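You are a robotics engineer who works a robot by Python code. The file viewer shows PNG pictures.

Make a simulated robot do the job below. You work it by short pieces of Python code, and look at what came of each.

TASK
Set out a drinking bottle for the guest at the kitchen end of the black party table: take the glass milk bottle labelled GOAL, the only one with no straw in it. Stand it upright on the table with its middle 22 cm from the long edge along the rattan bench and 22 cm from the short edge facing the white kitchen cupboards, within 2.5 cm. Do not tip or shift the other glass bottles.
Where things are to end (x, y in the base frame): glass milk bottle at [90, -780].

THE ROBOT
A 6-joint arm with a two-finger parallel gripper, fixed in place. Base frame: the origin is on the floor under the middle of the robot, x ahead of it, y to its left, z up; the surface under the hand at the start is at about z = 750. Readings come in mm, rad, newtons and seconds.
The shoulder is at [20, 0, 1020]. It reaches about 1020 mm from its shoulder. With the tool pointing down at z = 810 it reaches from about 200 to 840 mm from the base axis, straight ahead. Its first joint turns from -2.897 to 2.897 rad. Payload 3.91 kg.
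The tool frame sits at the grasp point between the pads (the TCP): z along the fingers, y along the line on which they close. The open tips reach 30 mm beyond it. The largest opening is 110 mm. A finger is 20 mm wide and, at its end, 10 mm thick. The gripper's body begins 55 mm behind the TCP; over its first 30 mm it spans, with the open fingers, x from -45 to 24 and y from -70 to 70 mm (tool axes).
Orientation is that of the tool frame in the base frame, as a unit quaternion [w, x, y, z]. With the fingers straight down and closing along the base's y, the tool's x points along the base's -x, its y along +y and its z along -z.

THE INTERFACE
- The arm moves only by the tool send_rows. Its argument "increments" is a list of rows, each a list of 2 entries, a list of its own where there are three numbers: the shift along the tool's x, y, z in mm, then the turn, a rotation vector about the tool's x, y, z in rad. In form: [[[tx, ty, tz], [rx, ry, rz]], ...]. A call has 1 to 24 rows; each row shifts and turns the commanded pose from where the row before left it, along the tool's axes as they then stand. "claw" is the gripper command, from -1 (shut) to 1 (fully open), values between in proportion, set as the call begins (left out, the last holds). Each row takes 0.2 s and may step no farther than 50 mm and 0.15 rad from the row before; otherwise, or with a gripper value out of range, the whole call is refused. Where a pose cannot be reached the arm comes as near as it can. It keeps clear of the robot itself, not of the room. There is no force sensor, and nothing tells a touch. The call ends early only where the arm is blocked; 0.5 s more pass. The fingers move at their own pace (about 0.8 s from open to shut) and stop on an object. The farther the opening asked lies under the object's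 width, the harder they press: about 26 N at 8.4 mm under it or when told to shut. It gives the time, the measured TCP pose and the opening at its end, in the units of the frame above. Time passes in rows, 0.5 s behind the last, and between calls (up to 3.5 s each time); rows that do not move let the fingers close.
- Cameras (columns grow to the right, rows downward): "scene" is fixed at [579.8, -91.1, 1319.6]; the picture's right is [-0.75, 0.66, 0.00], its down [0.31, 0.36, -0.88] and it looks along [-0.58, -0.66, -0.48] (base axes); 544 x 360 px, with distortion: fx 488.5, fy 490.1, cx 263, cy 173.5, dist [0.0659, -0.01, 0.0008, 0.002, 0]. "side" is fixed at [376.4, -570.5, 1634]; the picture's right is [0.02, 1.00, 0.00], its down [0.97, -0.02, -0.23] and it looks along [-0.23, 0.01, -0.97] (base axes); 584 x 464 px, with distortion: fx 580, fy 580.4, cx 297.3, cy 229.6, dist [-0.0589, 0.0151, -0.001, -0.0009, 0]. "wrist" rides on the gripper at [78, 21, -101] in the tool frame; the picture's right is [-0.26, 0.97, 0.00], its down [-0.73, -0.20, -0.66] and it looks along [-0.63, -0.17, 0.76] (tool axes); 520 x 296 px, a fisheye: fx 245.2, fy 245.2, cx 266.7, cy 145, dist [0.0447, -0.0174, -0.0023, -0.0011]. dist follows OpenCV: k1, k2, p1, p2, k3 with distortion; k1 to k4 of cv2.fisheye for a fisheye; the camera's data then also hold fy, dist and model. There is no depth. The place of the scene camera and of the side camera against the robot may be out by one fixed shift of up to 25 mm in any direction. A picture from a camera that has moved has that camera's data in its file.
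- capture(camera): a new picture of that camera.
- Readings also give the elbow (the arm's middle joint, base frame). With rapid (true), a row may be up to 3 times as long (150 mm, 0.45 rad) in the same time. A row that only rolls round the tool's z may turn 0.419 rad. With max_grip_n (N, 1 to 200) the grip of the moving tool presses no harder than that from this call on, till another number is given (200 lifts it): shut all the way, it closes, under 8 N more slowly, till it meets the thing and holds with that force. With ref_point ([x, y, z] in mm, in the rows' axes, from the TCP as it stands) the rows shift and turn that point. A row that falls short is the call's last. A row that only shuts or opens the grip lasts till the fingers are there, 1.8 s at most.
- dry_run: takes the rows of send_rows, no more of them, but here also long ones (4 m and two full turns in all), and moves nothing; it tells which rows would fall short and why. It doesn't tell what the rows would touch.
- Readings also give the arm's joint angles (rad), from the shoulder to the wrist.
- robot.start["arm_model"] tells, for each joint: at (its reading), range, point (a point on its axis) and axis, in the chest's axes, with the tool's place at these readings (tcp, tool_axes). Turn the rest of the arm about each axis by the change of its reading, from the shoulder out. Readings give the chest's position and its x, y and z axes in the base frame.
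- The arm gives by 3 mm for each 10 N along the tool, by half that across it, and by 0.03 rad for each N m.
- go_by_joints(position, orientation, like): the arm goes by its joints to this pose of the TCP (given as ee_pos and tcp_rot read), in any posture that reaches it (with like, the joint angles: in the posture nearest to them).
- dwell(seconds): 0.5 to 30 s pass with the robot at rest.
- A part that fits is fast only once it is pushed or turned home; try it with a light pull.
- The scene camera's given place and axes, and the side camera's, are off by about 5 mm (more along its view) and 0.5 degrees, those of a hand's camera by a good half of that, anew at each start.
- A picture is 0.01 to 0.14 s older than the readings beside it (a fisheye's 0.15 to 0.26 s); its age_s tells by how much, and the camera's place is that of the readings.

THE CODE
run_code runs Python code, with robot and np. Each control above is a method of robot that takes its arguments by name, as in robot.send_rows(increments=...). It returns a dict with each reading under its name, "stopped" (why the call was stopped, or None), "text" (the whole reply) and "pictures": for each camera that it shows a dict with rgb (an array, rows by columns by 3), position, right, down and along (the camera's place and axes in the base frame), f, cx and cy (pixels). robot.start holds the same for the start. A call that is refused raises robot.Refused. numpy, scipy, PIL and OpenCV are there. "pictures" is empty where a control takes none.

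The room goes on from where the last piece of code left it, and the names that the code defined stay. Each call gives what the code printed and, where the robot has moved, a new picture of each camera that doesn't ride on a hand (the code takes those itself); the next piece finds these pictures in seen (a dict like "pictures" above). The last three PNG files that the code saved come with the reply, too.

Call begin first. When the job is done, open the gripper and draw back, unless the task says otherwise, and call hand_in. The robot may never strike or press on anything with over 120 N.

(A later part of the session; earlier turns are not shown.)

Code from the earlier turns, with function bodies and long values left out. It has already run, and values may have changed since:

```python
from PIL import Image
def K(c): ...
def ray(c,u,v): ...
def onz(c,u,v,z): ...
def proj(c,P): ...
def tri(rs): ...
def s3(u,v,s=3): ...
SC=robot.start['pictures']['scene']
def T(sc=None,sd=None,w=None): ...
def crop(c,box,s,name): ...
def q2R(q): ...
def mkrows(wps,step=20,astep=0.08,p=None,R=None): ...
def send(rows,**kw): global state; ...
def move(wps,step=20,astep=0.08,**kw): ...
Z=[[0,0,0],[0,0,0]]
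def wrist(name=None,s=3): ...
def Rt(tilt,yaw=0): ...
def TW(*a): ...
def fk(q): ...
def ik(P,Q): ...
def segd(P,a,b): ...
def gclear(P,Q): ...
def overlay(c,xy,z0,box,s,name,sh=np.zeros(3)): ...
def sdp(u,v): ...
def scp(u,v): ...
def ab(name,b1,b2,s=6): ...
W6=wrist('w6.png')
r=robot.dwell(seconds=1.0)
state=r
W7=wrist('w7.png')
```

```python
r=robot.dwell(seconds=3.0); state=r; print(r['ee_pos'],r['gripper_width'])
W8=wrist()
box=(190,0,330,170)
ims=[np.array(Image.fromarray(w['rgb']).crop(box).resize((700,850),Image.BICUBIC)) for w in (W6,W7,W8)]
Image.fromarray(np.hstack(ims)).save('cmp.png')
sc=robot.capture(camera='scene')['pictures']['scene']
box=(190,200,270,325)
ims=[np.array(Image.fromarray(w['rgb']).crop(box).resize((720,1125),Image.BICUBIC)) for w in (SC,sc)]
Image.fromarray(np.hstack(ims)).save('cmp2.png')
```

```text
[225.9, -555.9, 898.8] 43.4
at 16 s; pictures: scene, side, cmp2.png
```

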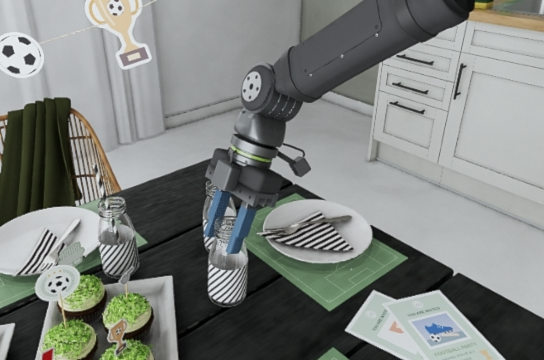

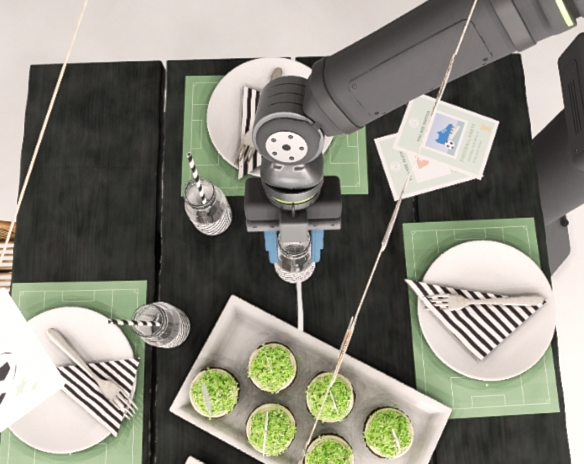

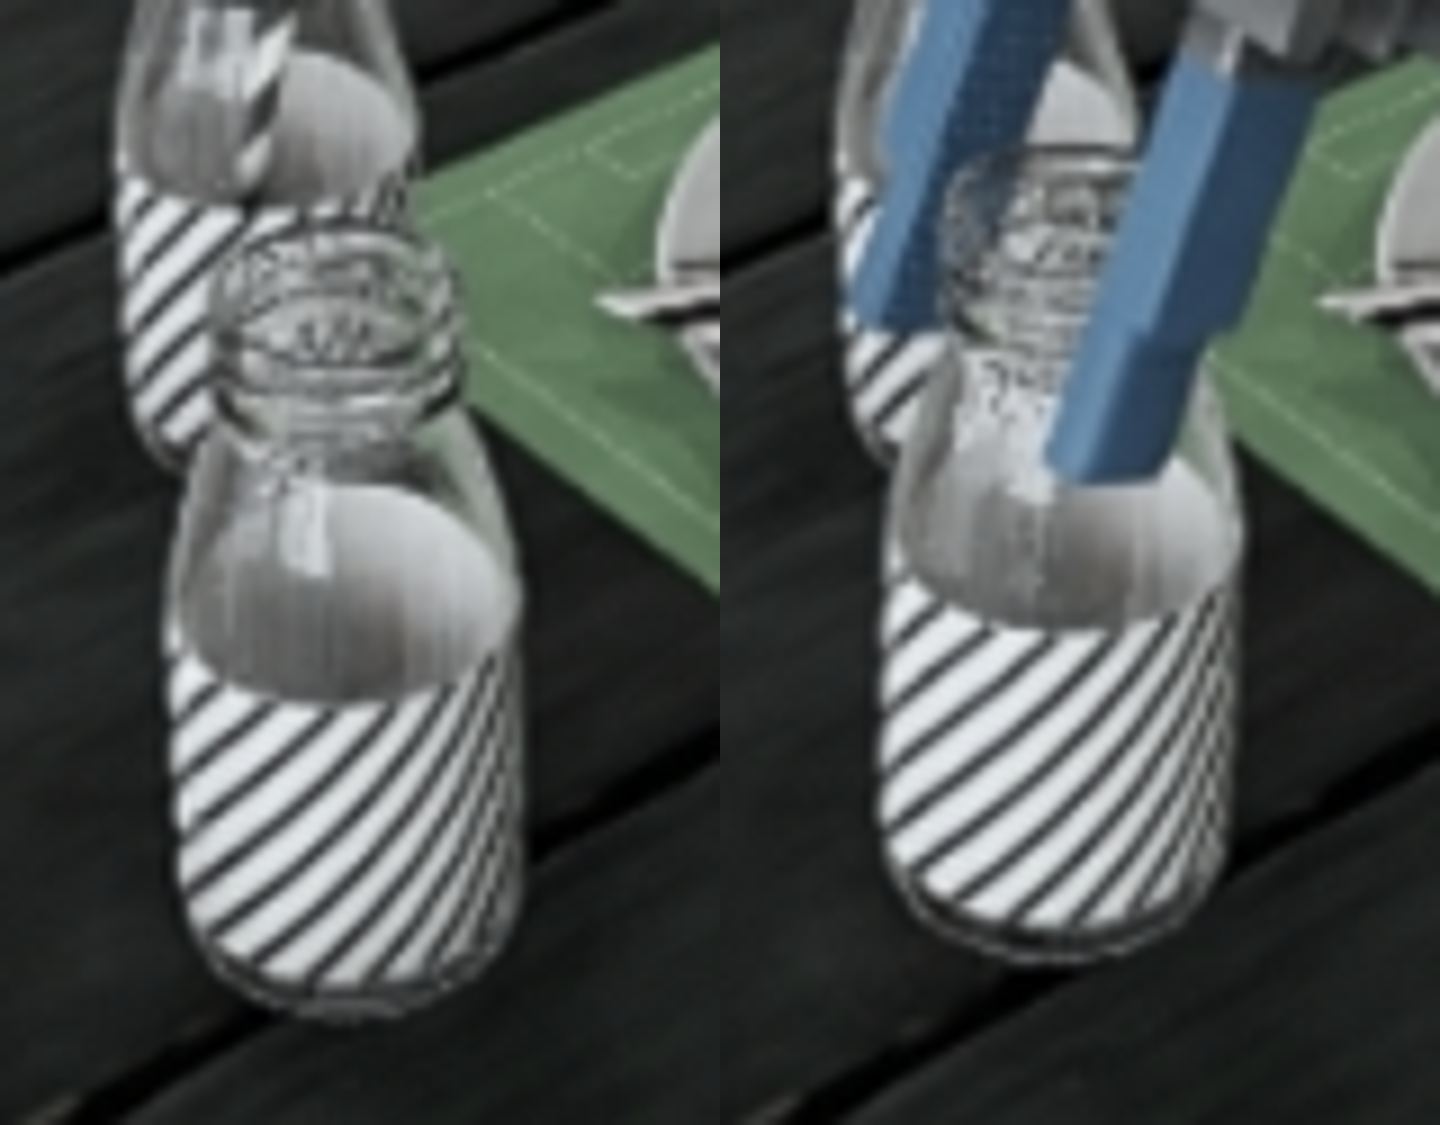

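View /workdir/runs/start0/cmp.png

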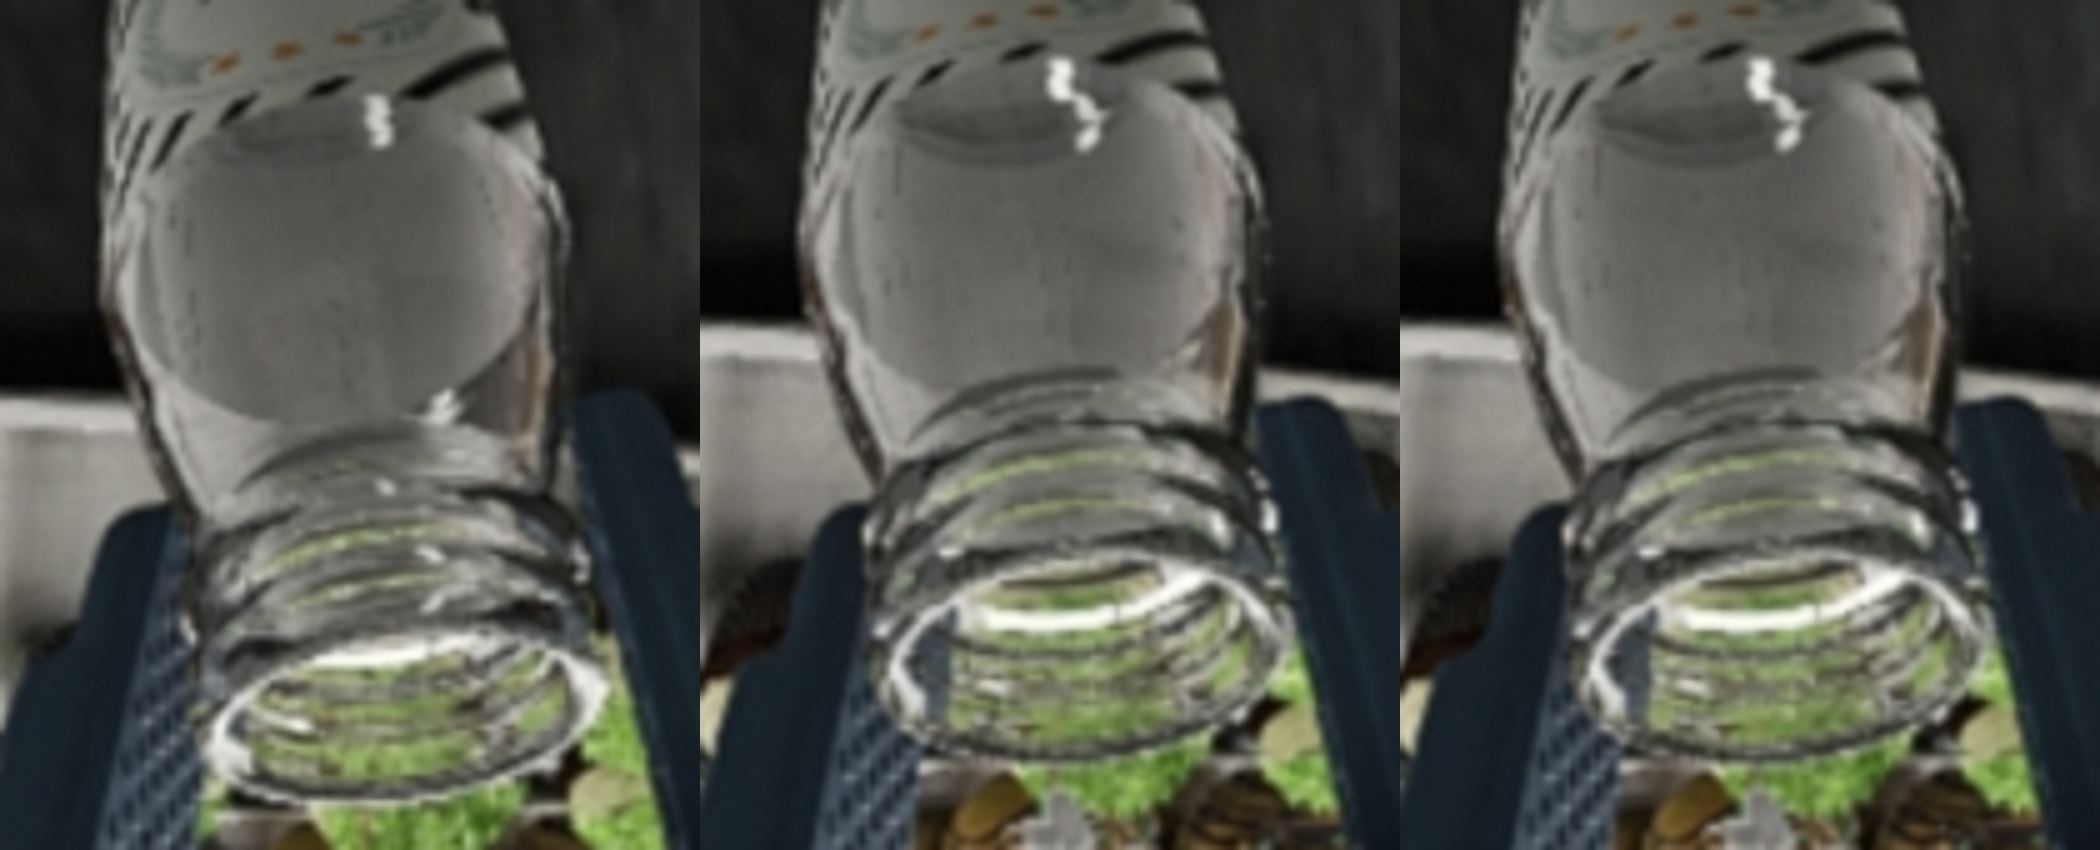

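```python
r=move([([228,-555.5,893],Rt(22))],step=4,astep=0.02)
r=move([([228,-555.5,883.5],Rt(22))],step=3)
W9=wrist('w9.png'); _=ab('ab.png',(220,160),(150,165))
```

```text
17.2 [229.6, -554.9, 891.9] [0.192, -0.002, 0.981, -0.001] 43.4 [81.5, -261.2, 1344.2] [1.339, 0.759, 0.0, 1.45, 0.487, 0.899, -1.642]
18.2 [227.0, -556.2, 886.0] [0.191, 0.001, 0.982, 0.0] 43.4 [84.2, -267.3, 1339.4] [1.34, 0.771, 0.0, 1.45, 0.487, 0.89, -1.642]
at 18 s; pictures: scene, side, w9.png, ab.png
```

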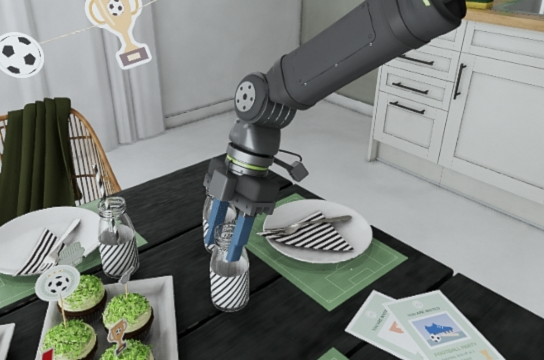

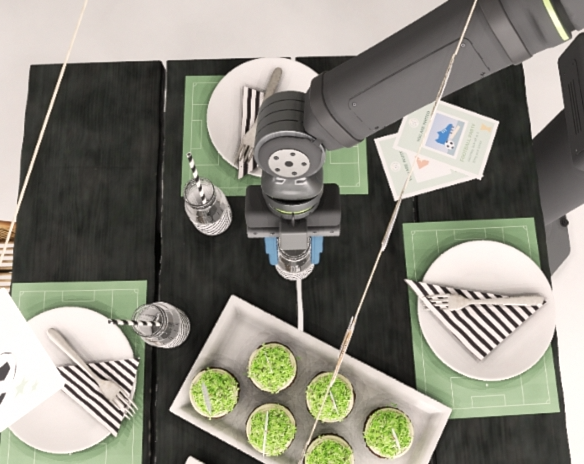

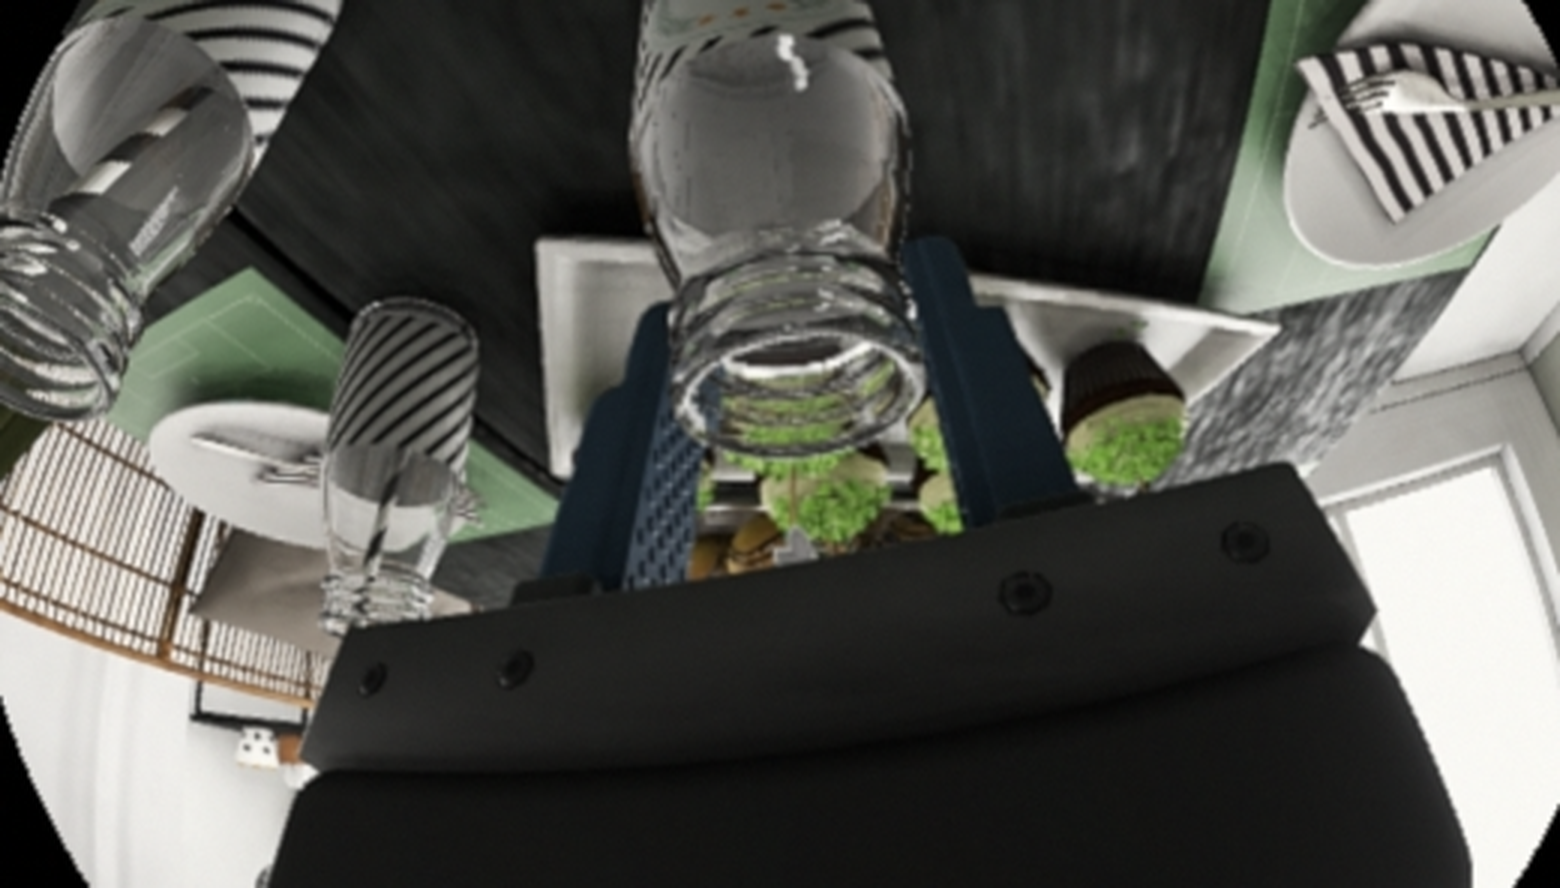

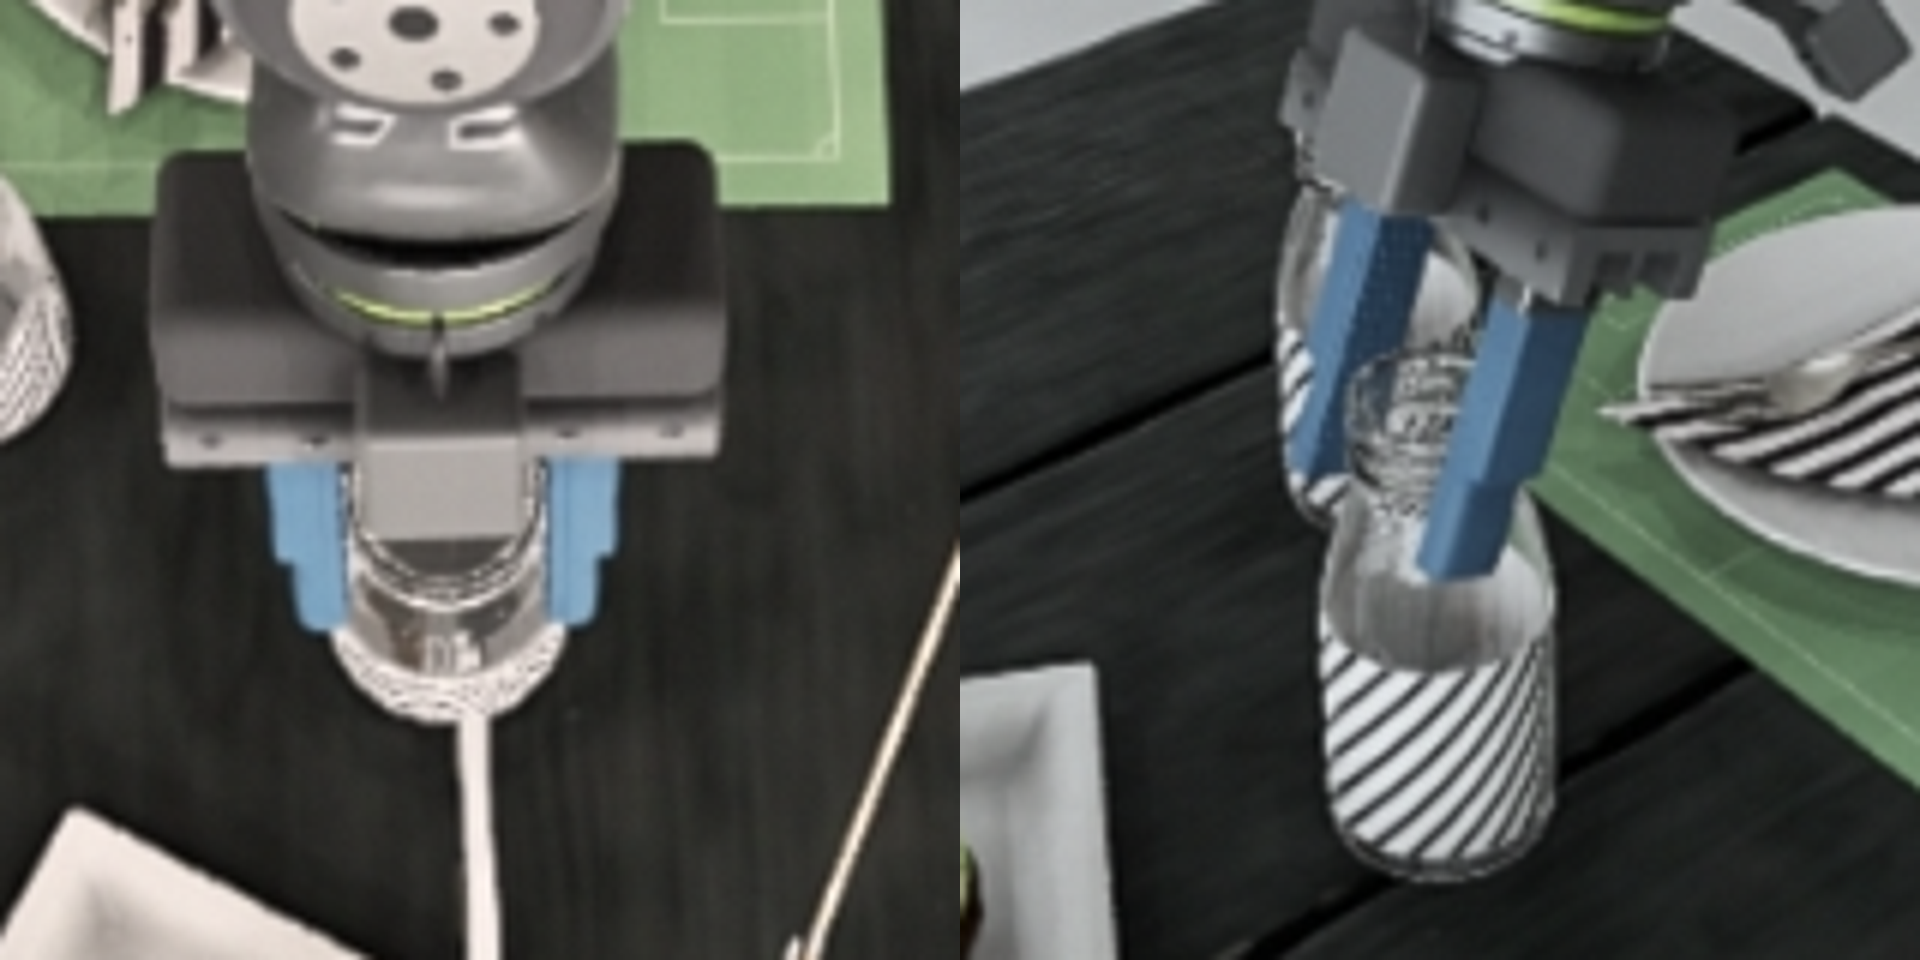

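```python
d=q2R(state['tcp_rot']).inv().apply([0,0,-1.5])
r=send([[[float(x) for x in d],[0,0,0]],Z])
r=send([Z]*3,claw=0.1)
W10=wrist('w10.png'); sd,sc=ab('ab.png',(220,160),(150,165))
```

```text
18.6 [227.4, -555.4, 883.4] [0.191, 0.0, 0.982, 0.0] 43.4 [80.6, -266.2, 1343.0] [1.34, 0.773, 0.0, 1.452, 0.489, 0.887, -1.646]
19.8 [227.7, -555.7, 883.4] [0.191, 0.002, 0.982, -0.001] 60.7 [79.3, -265.8, 1341.8] [1.34, 0.773, 0.0, 1.452, 0.489, 0.887, -1.644]
at 20 s; pictures: scene, side, w10.png, ab.png
```

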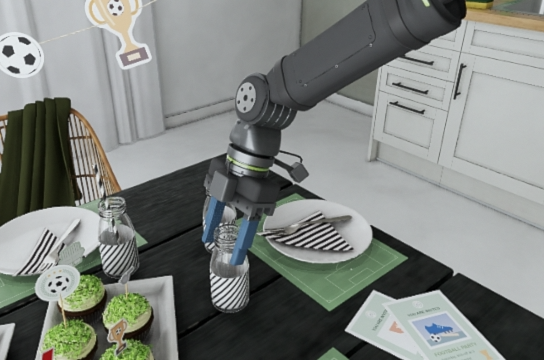

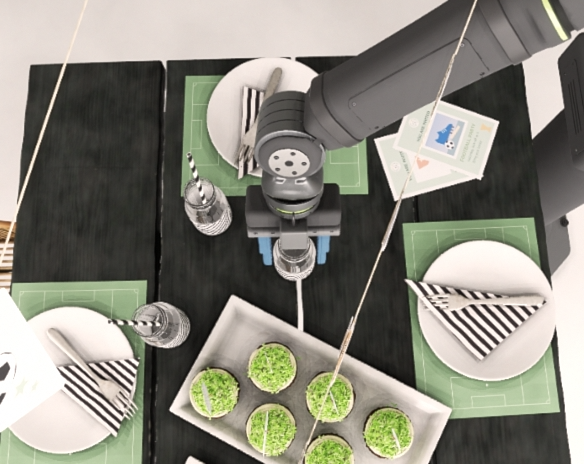

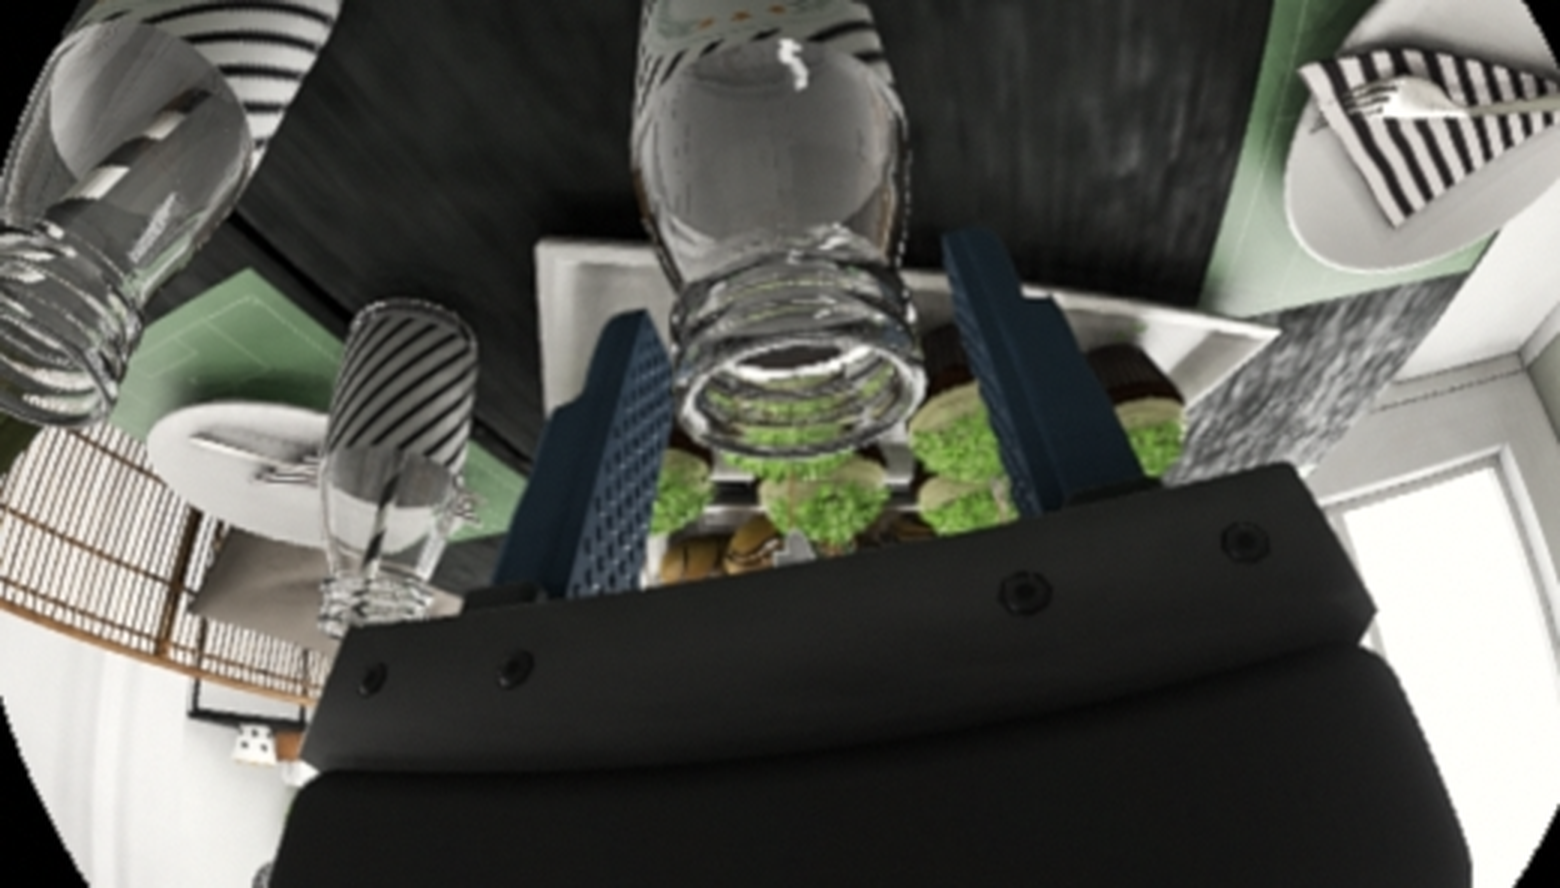

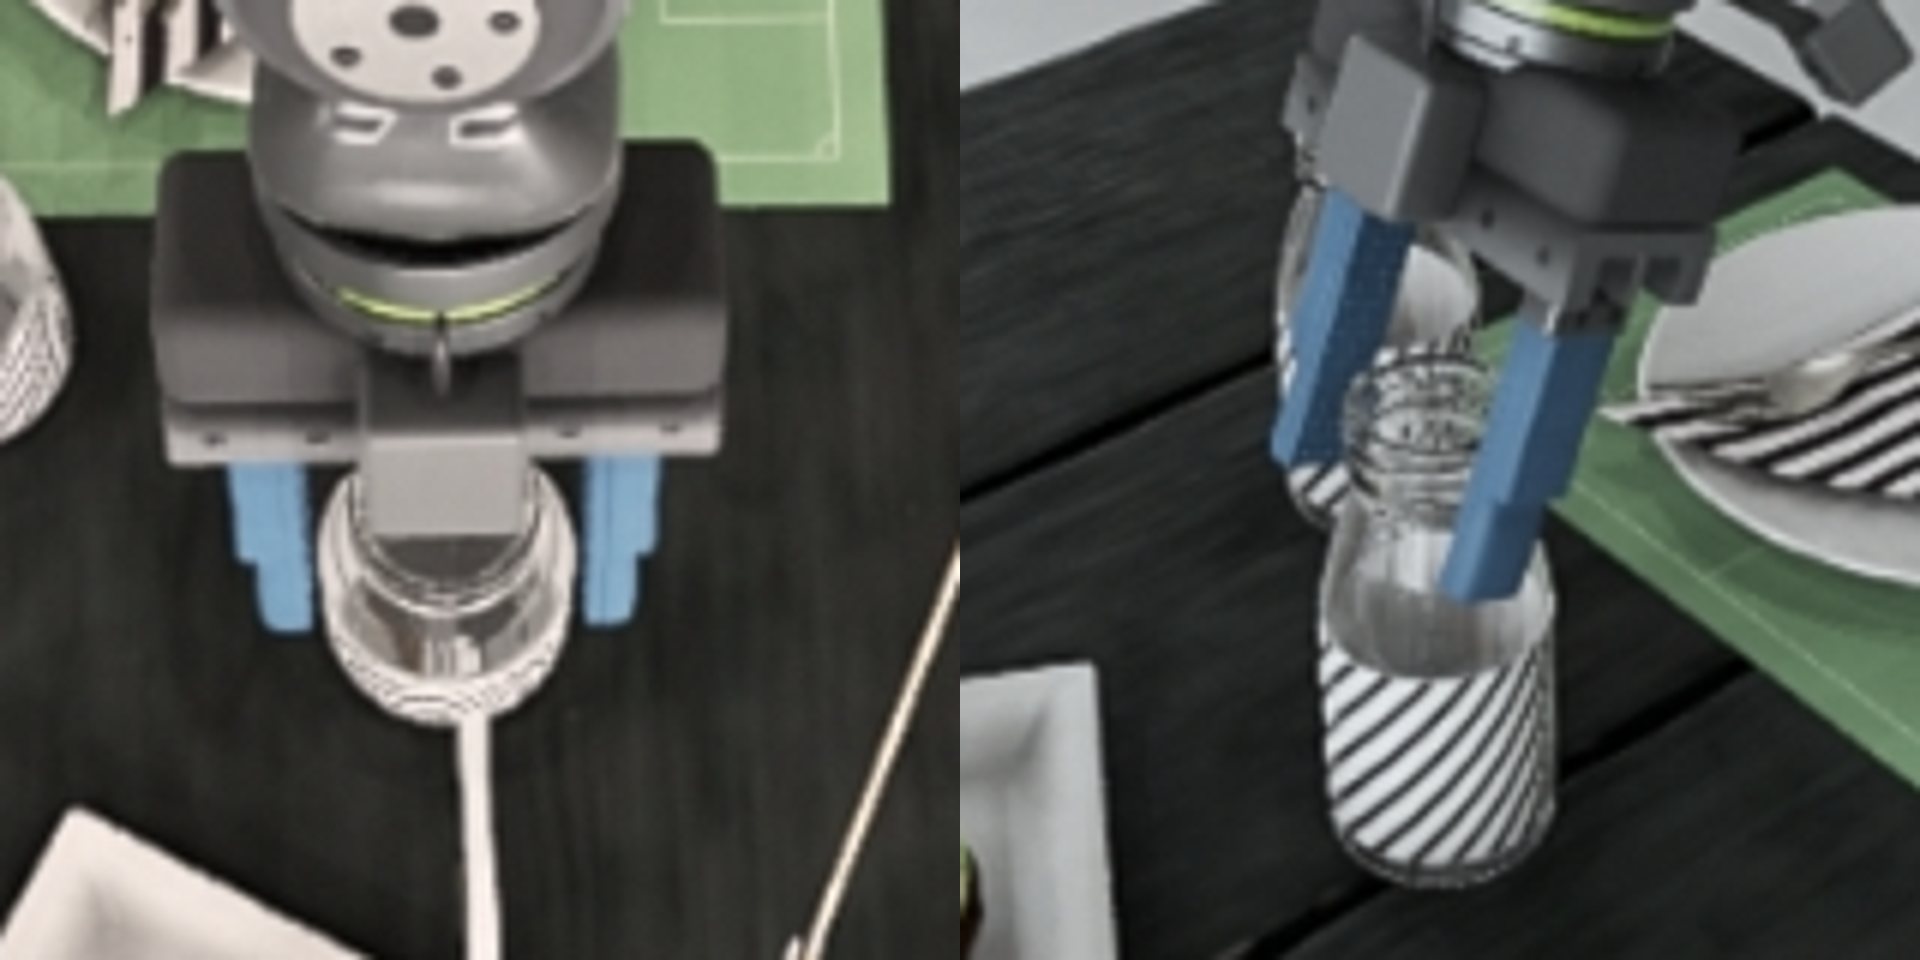

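```python
r=move([([217,-555.3,891],Rt(18))],step=5,astep=0.03)
r=send([Z]*2)
r=send([Z]*7,claw=-1,max_grip_n=26)
GP=np.array(state['ee_pos'])
W11=wrist()
r=move([([217,-555.3,911],Rt(18))],step=5)
r=robot.dwell(seconds=1.5); state=r; print(r['ee_pos'],r['gripper_width'])
W12=wrist(); sd,sc=ab('ab.png',(220,160),(150,165))
box=(190,0,330,170)
def cmpw(ws,name='cmp.png'):
    Image.fromarray(np.hstack([np.array(Image.fromarray(w['rgb']).crop((190,0,330,170)).resize((700,850),Image.BICUBIC)) for w in ws])).save(name)
cmpw([W11,W12])
```

```text
20.8 [215.0, -555.4, 890.8] [0.158, 0.002, 0.987, -0.001] 60.7 [81.5, -260.0, 1347.0] [1.337, 0.756, 0.0, 1.445, 0.396, 0.902, -1.576]
21.3 [214.9, -555.4, 890.8] [0.158, 0.002, 0.987, -0.001] 60.7 [81.5, -260.0, 1347.0] [1.337, 0.756, 0.0, 1.445, 0.396, 0.902, -1.576]
23.3 [215.1, -555.7, 891.0] [0.155, 0.002, 0.988, 0.001] 43.4 [81.5, -260.0, 1347.0] [1.335, 0.757, 0.0, 1.442, 0.387, 0.908, -1.567]
24.7 [217.9, -556.2, 910.3] [0.158, -0.003, 0.987, 0.001] 43.4 [78.1, -250.2, 1354.3] [1.333, 0.726, 0.0, 1.435, 0.382, 0.941, -1.562]
[217.9, -556.3, 910.2] 43.4
at 26 s; pictures: scene, side, ab.png, cmp.png
```

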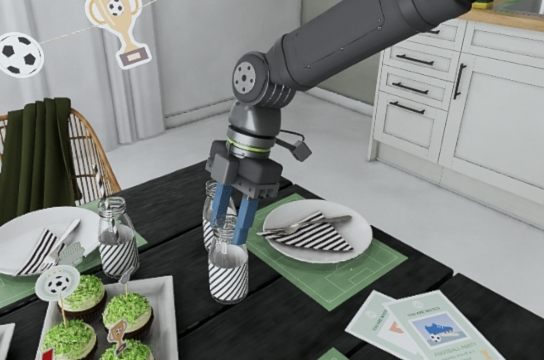

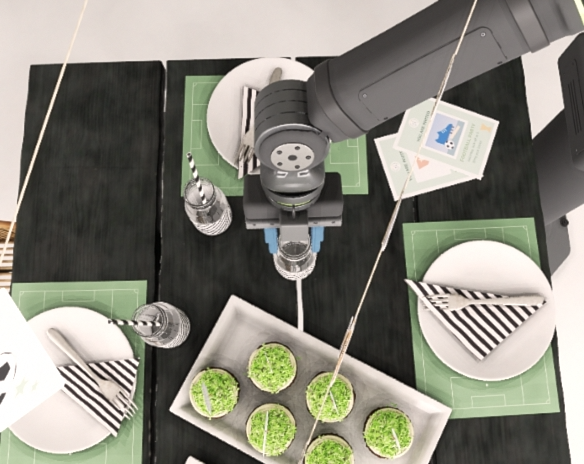

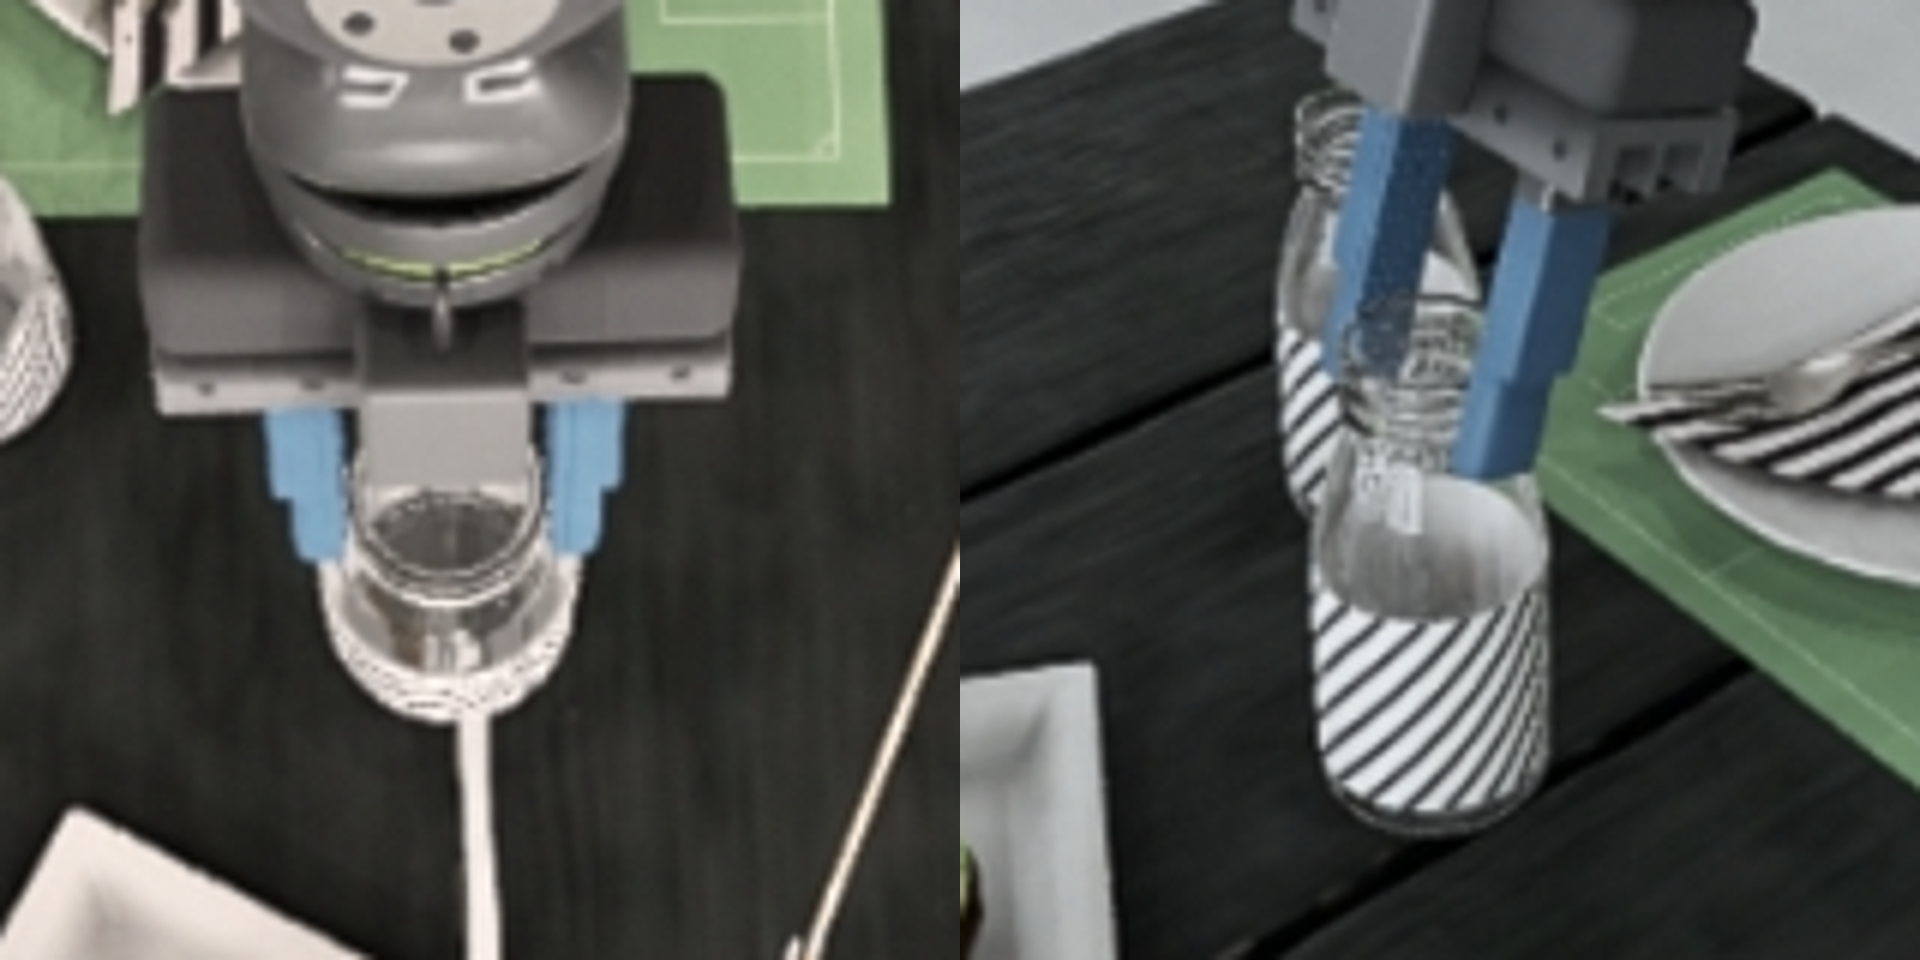

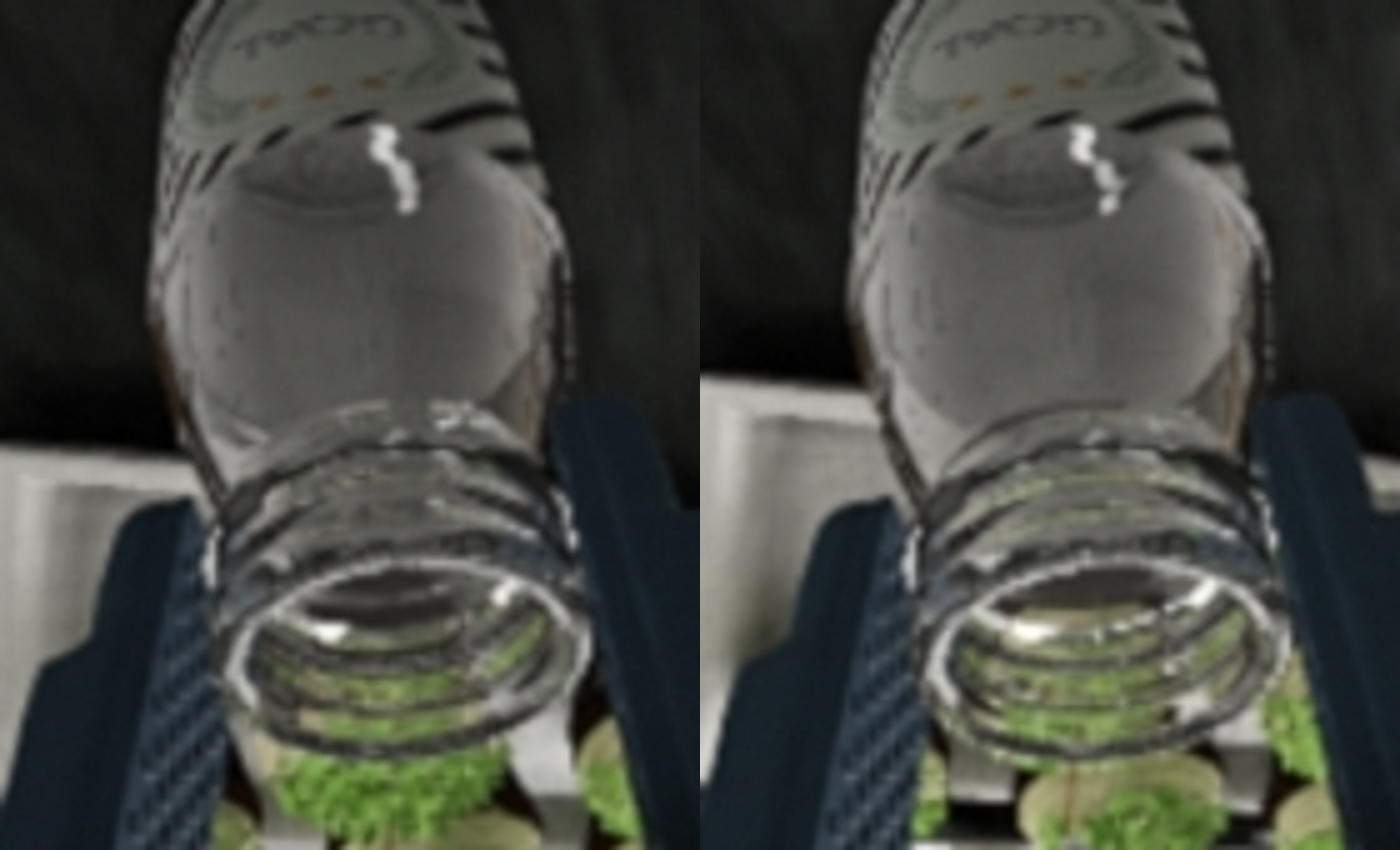

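```python
route=[([175,-555,940],Rt(18)),([140,-555,956],Rt(18)),([35,-575,956],Rt(18)),([35,-780,956],Rt(18)),([83,-780,925],Rt(18)),([83,-780,891],Rt(18))]
print([gclear(P,Q) for P,Q in route])
print(robot.dry_run(increments=mkrows(route,step=45))['text'])
print('fork',T((1050,655),(835,207)),T((870,690),(755,405)))
r=move(route[:3],step=13)
W13=wrist('w13.png')
```

```text
[56, 62, 85, 131, 119, 127]
every row is in reach
fork (array([ -93.9, -592.5,  774.8]), [3.7, 3.7]) (array([  25. , -637.7,  778.4]), [6.8, 6.8])
30.0 [34.1, -574.8, 957.2] [0.157, 0.002, 0.988, 0.0] 43.4 [0.4, -236.8, 1366.2] [1.656, 0.672, 0.0, 1.391, 0.349, 1.129, -1.812]
at 30 s; pictures: scene, side, w13.png
```

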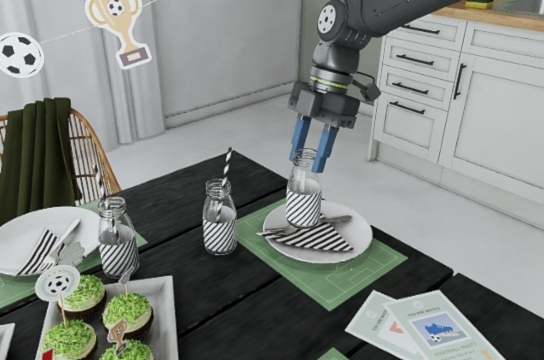

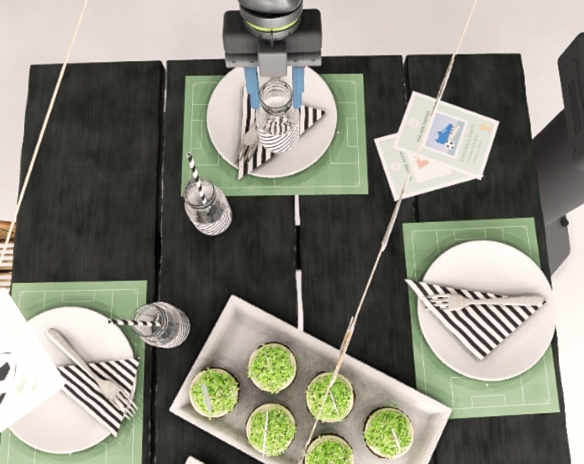

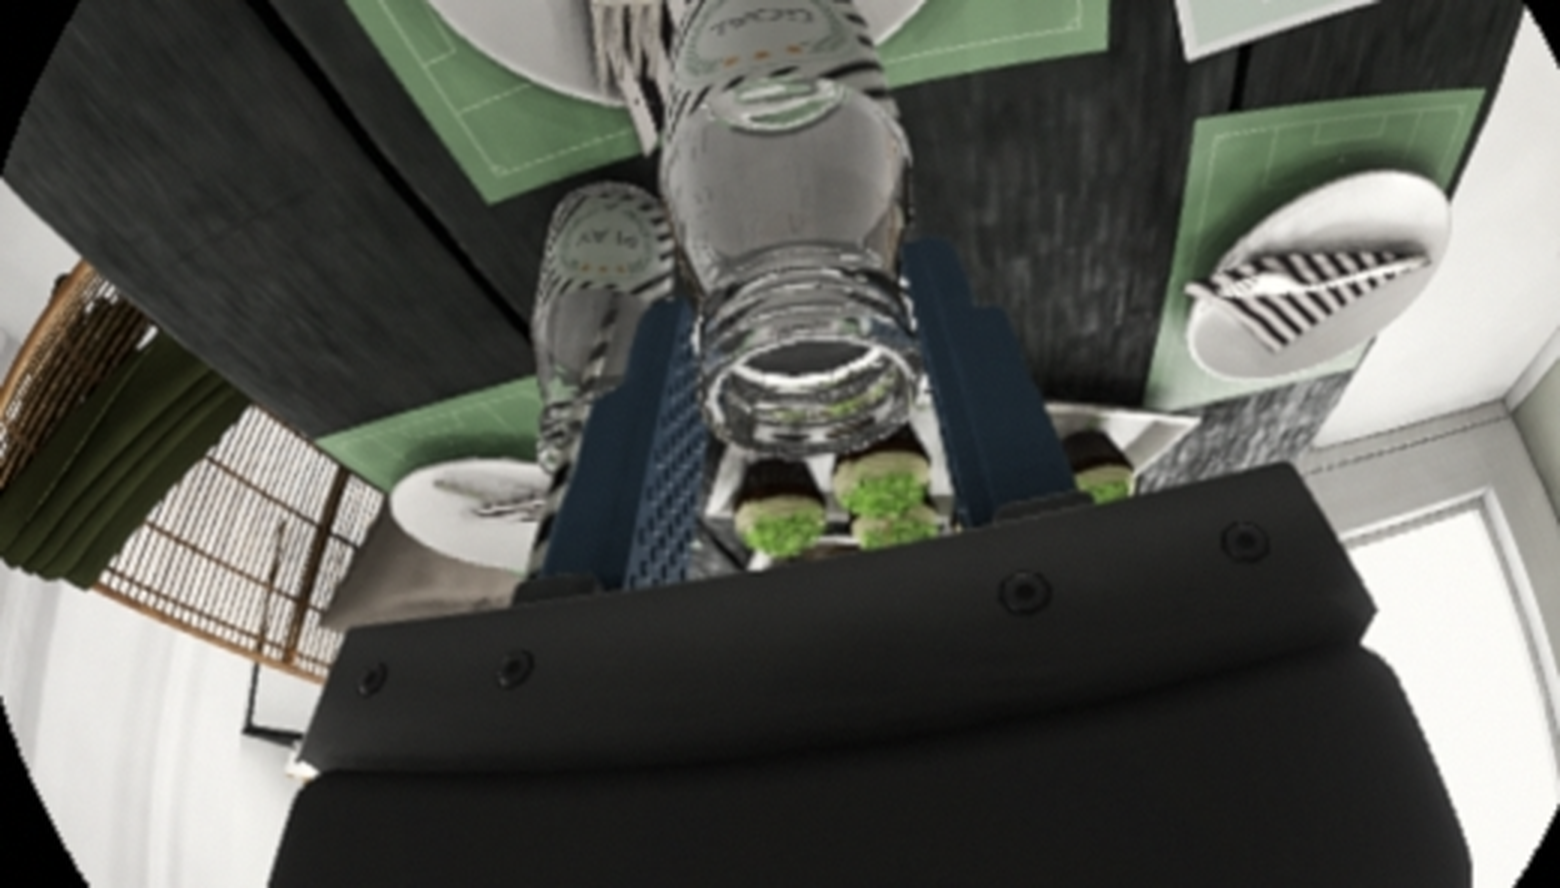

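```python
r=move([([35,-780,956],Rt(18))],step=13)
r=move([([84,-780,915],Rt(18))],step=10)
W14=wrist('w14.png'); sd,sc=ab('ab.png',(80,90),(140,110))
```

```text
33.6 [37.0, -778.4, 956.0] [0.157, 0.002, 0.988, 0.0] 43.4 [-3.0, -381.1, 1197.4] [1.63, 1.206, 0.0, 0.408, 0.316, 1.546, -1.637]
35.4 [83.4, -779.9, 915.3] [0.158, -0.002, 0.987, 0.001] 43.4 [20.2, -386.5, 1186.6] [1.571, 1.232, 0.0, 0.459, 0.318, 1.457, -1.614]
at 35 s; pictures: scene, side, w14.png, ab.png
```

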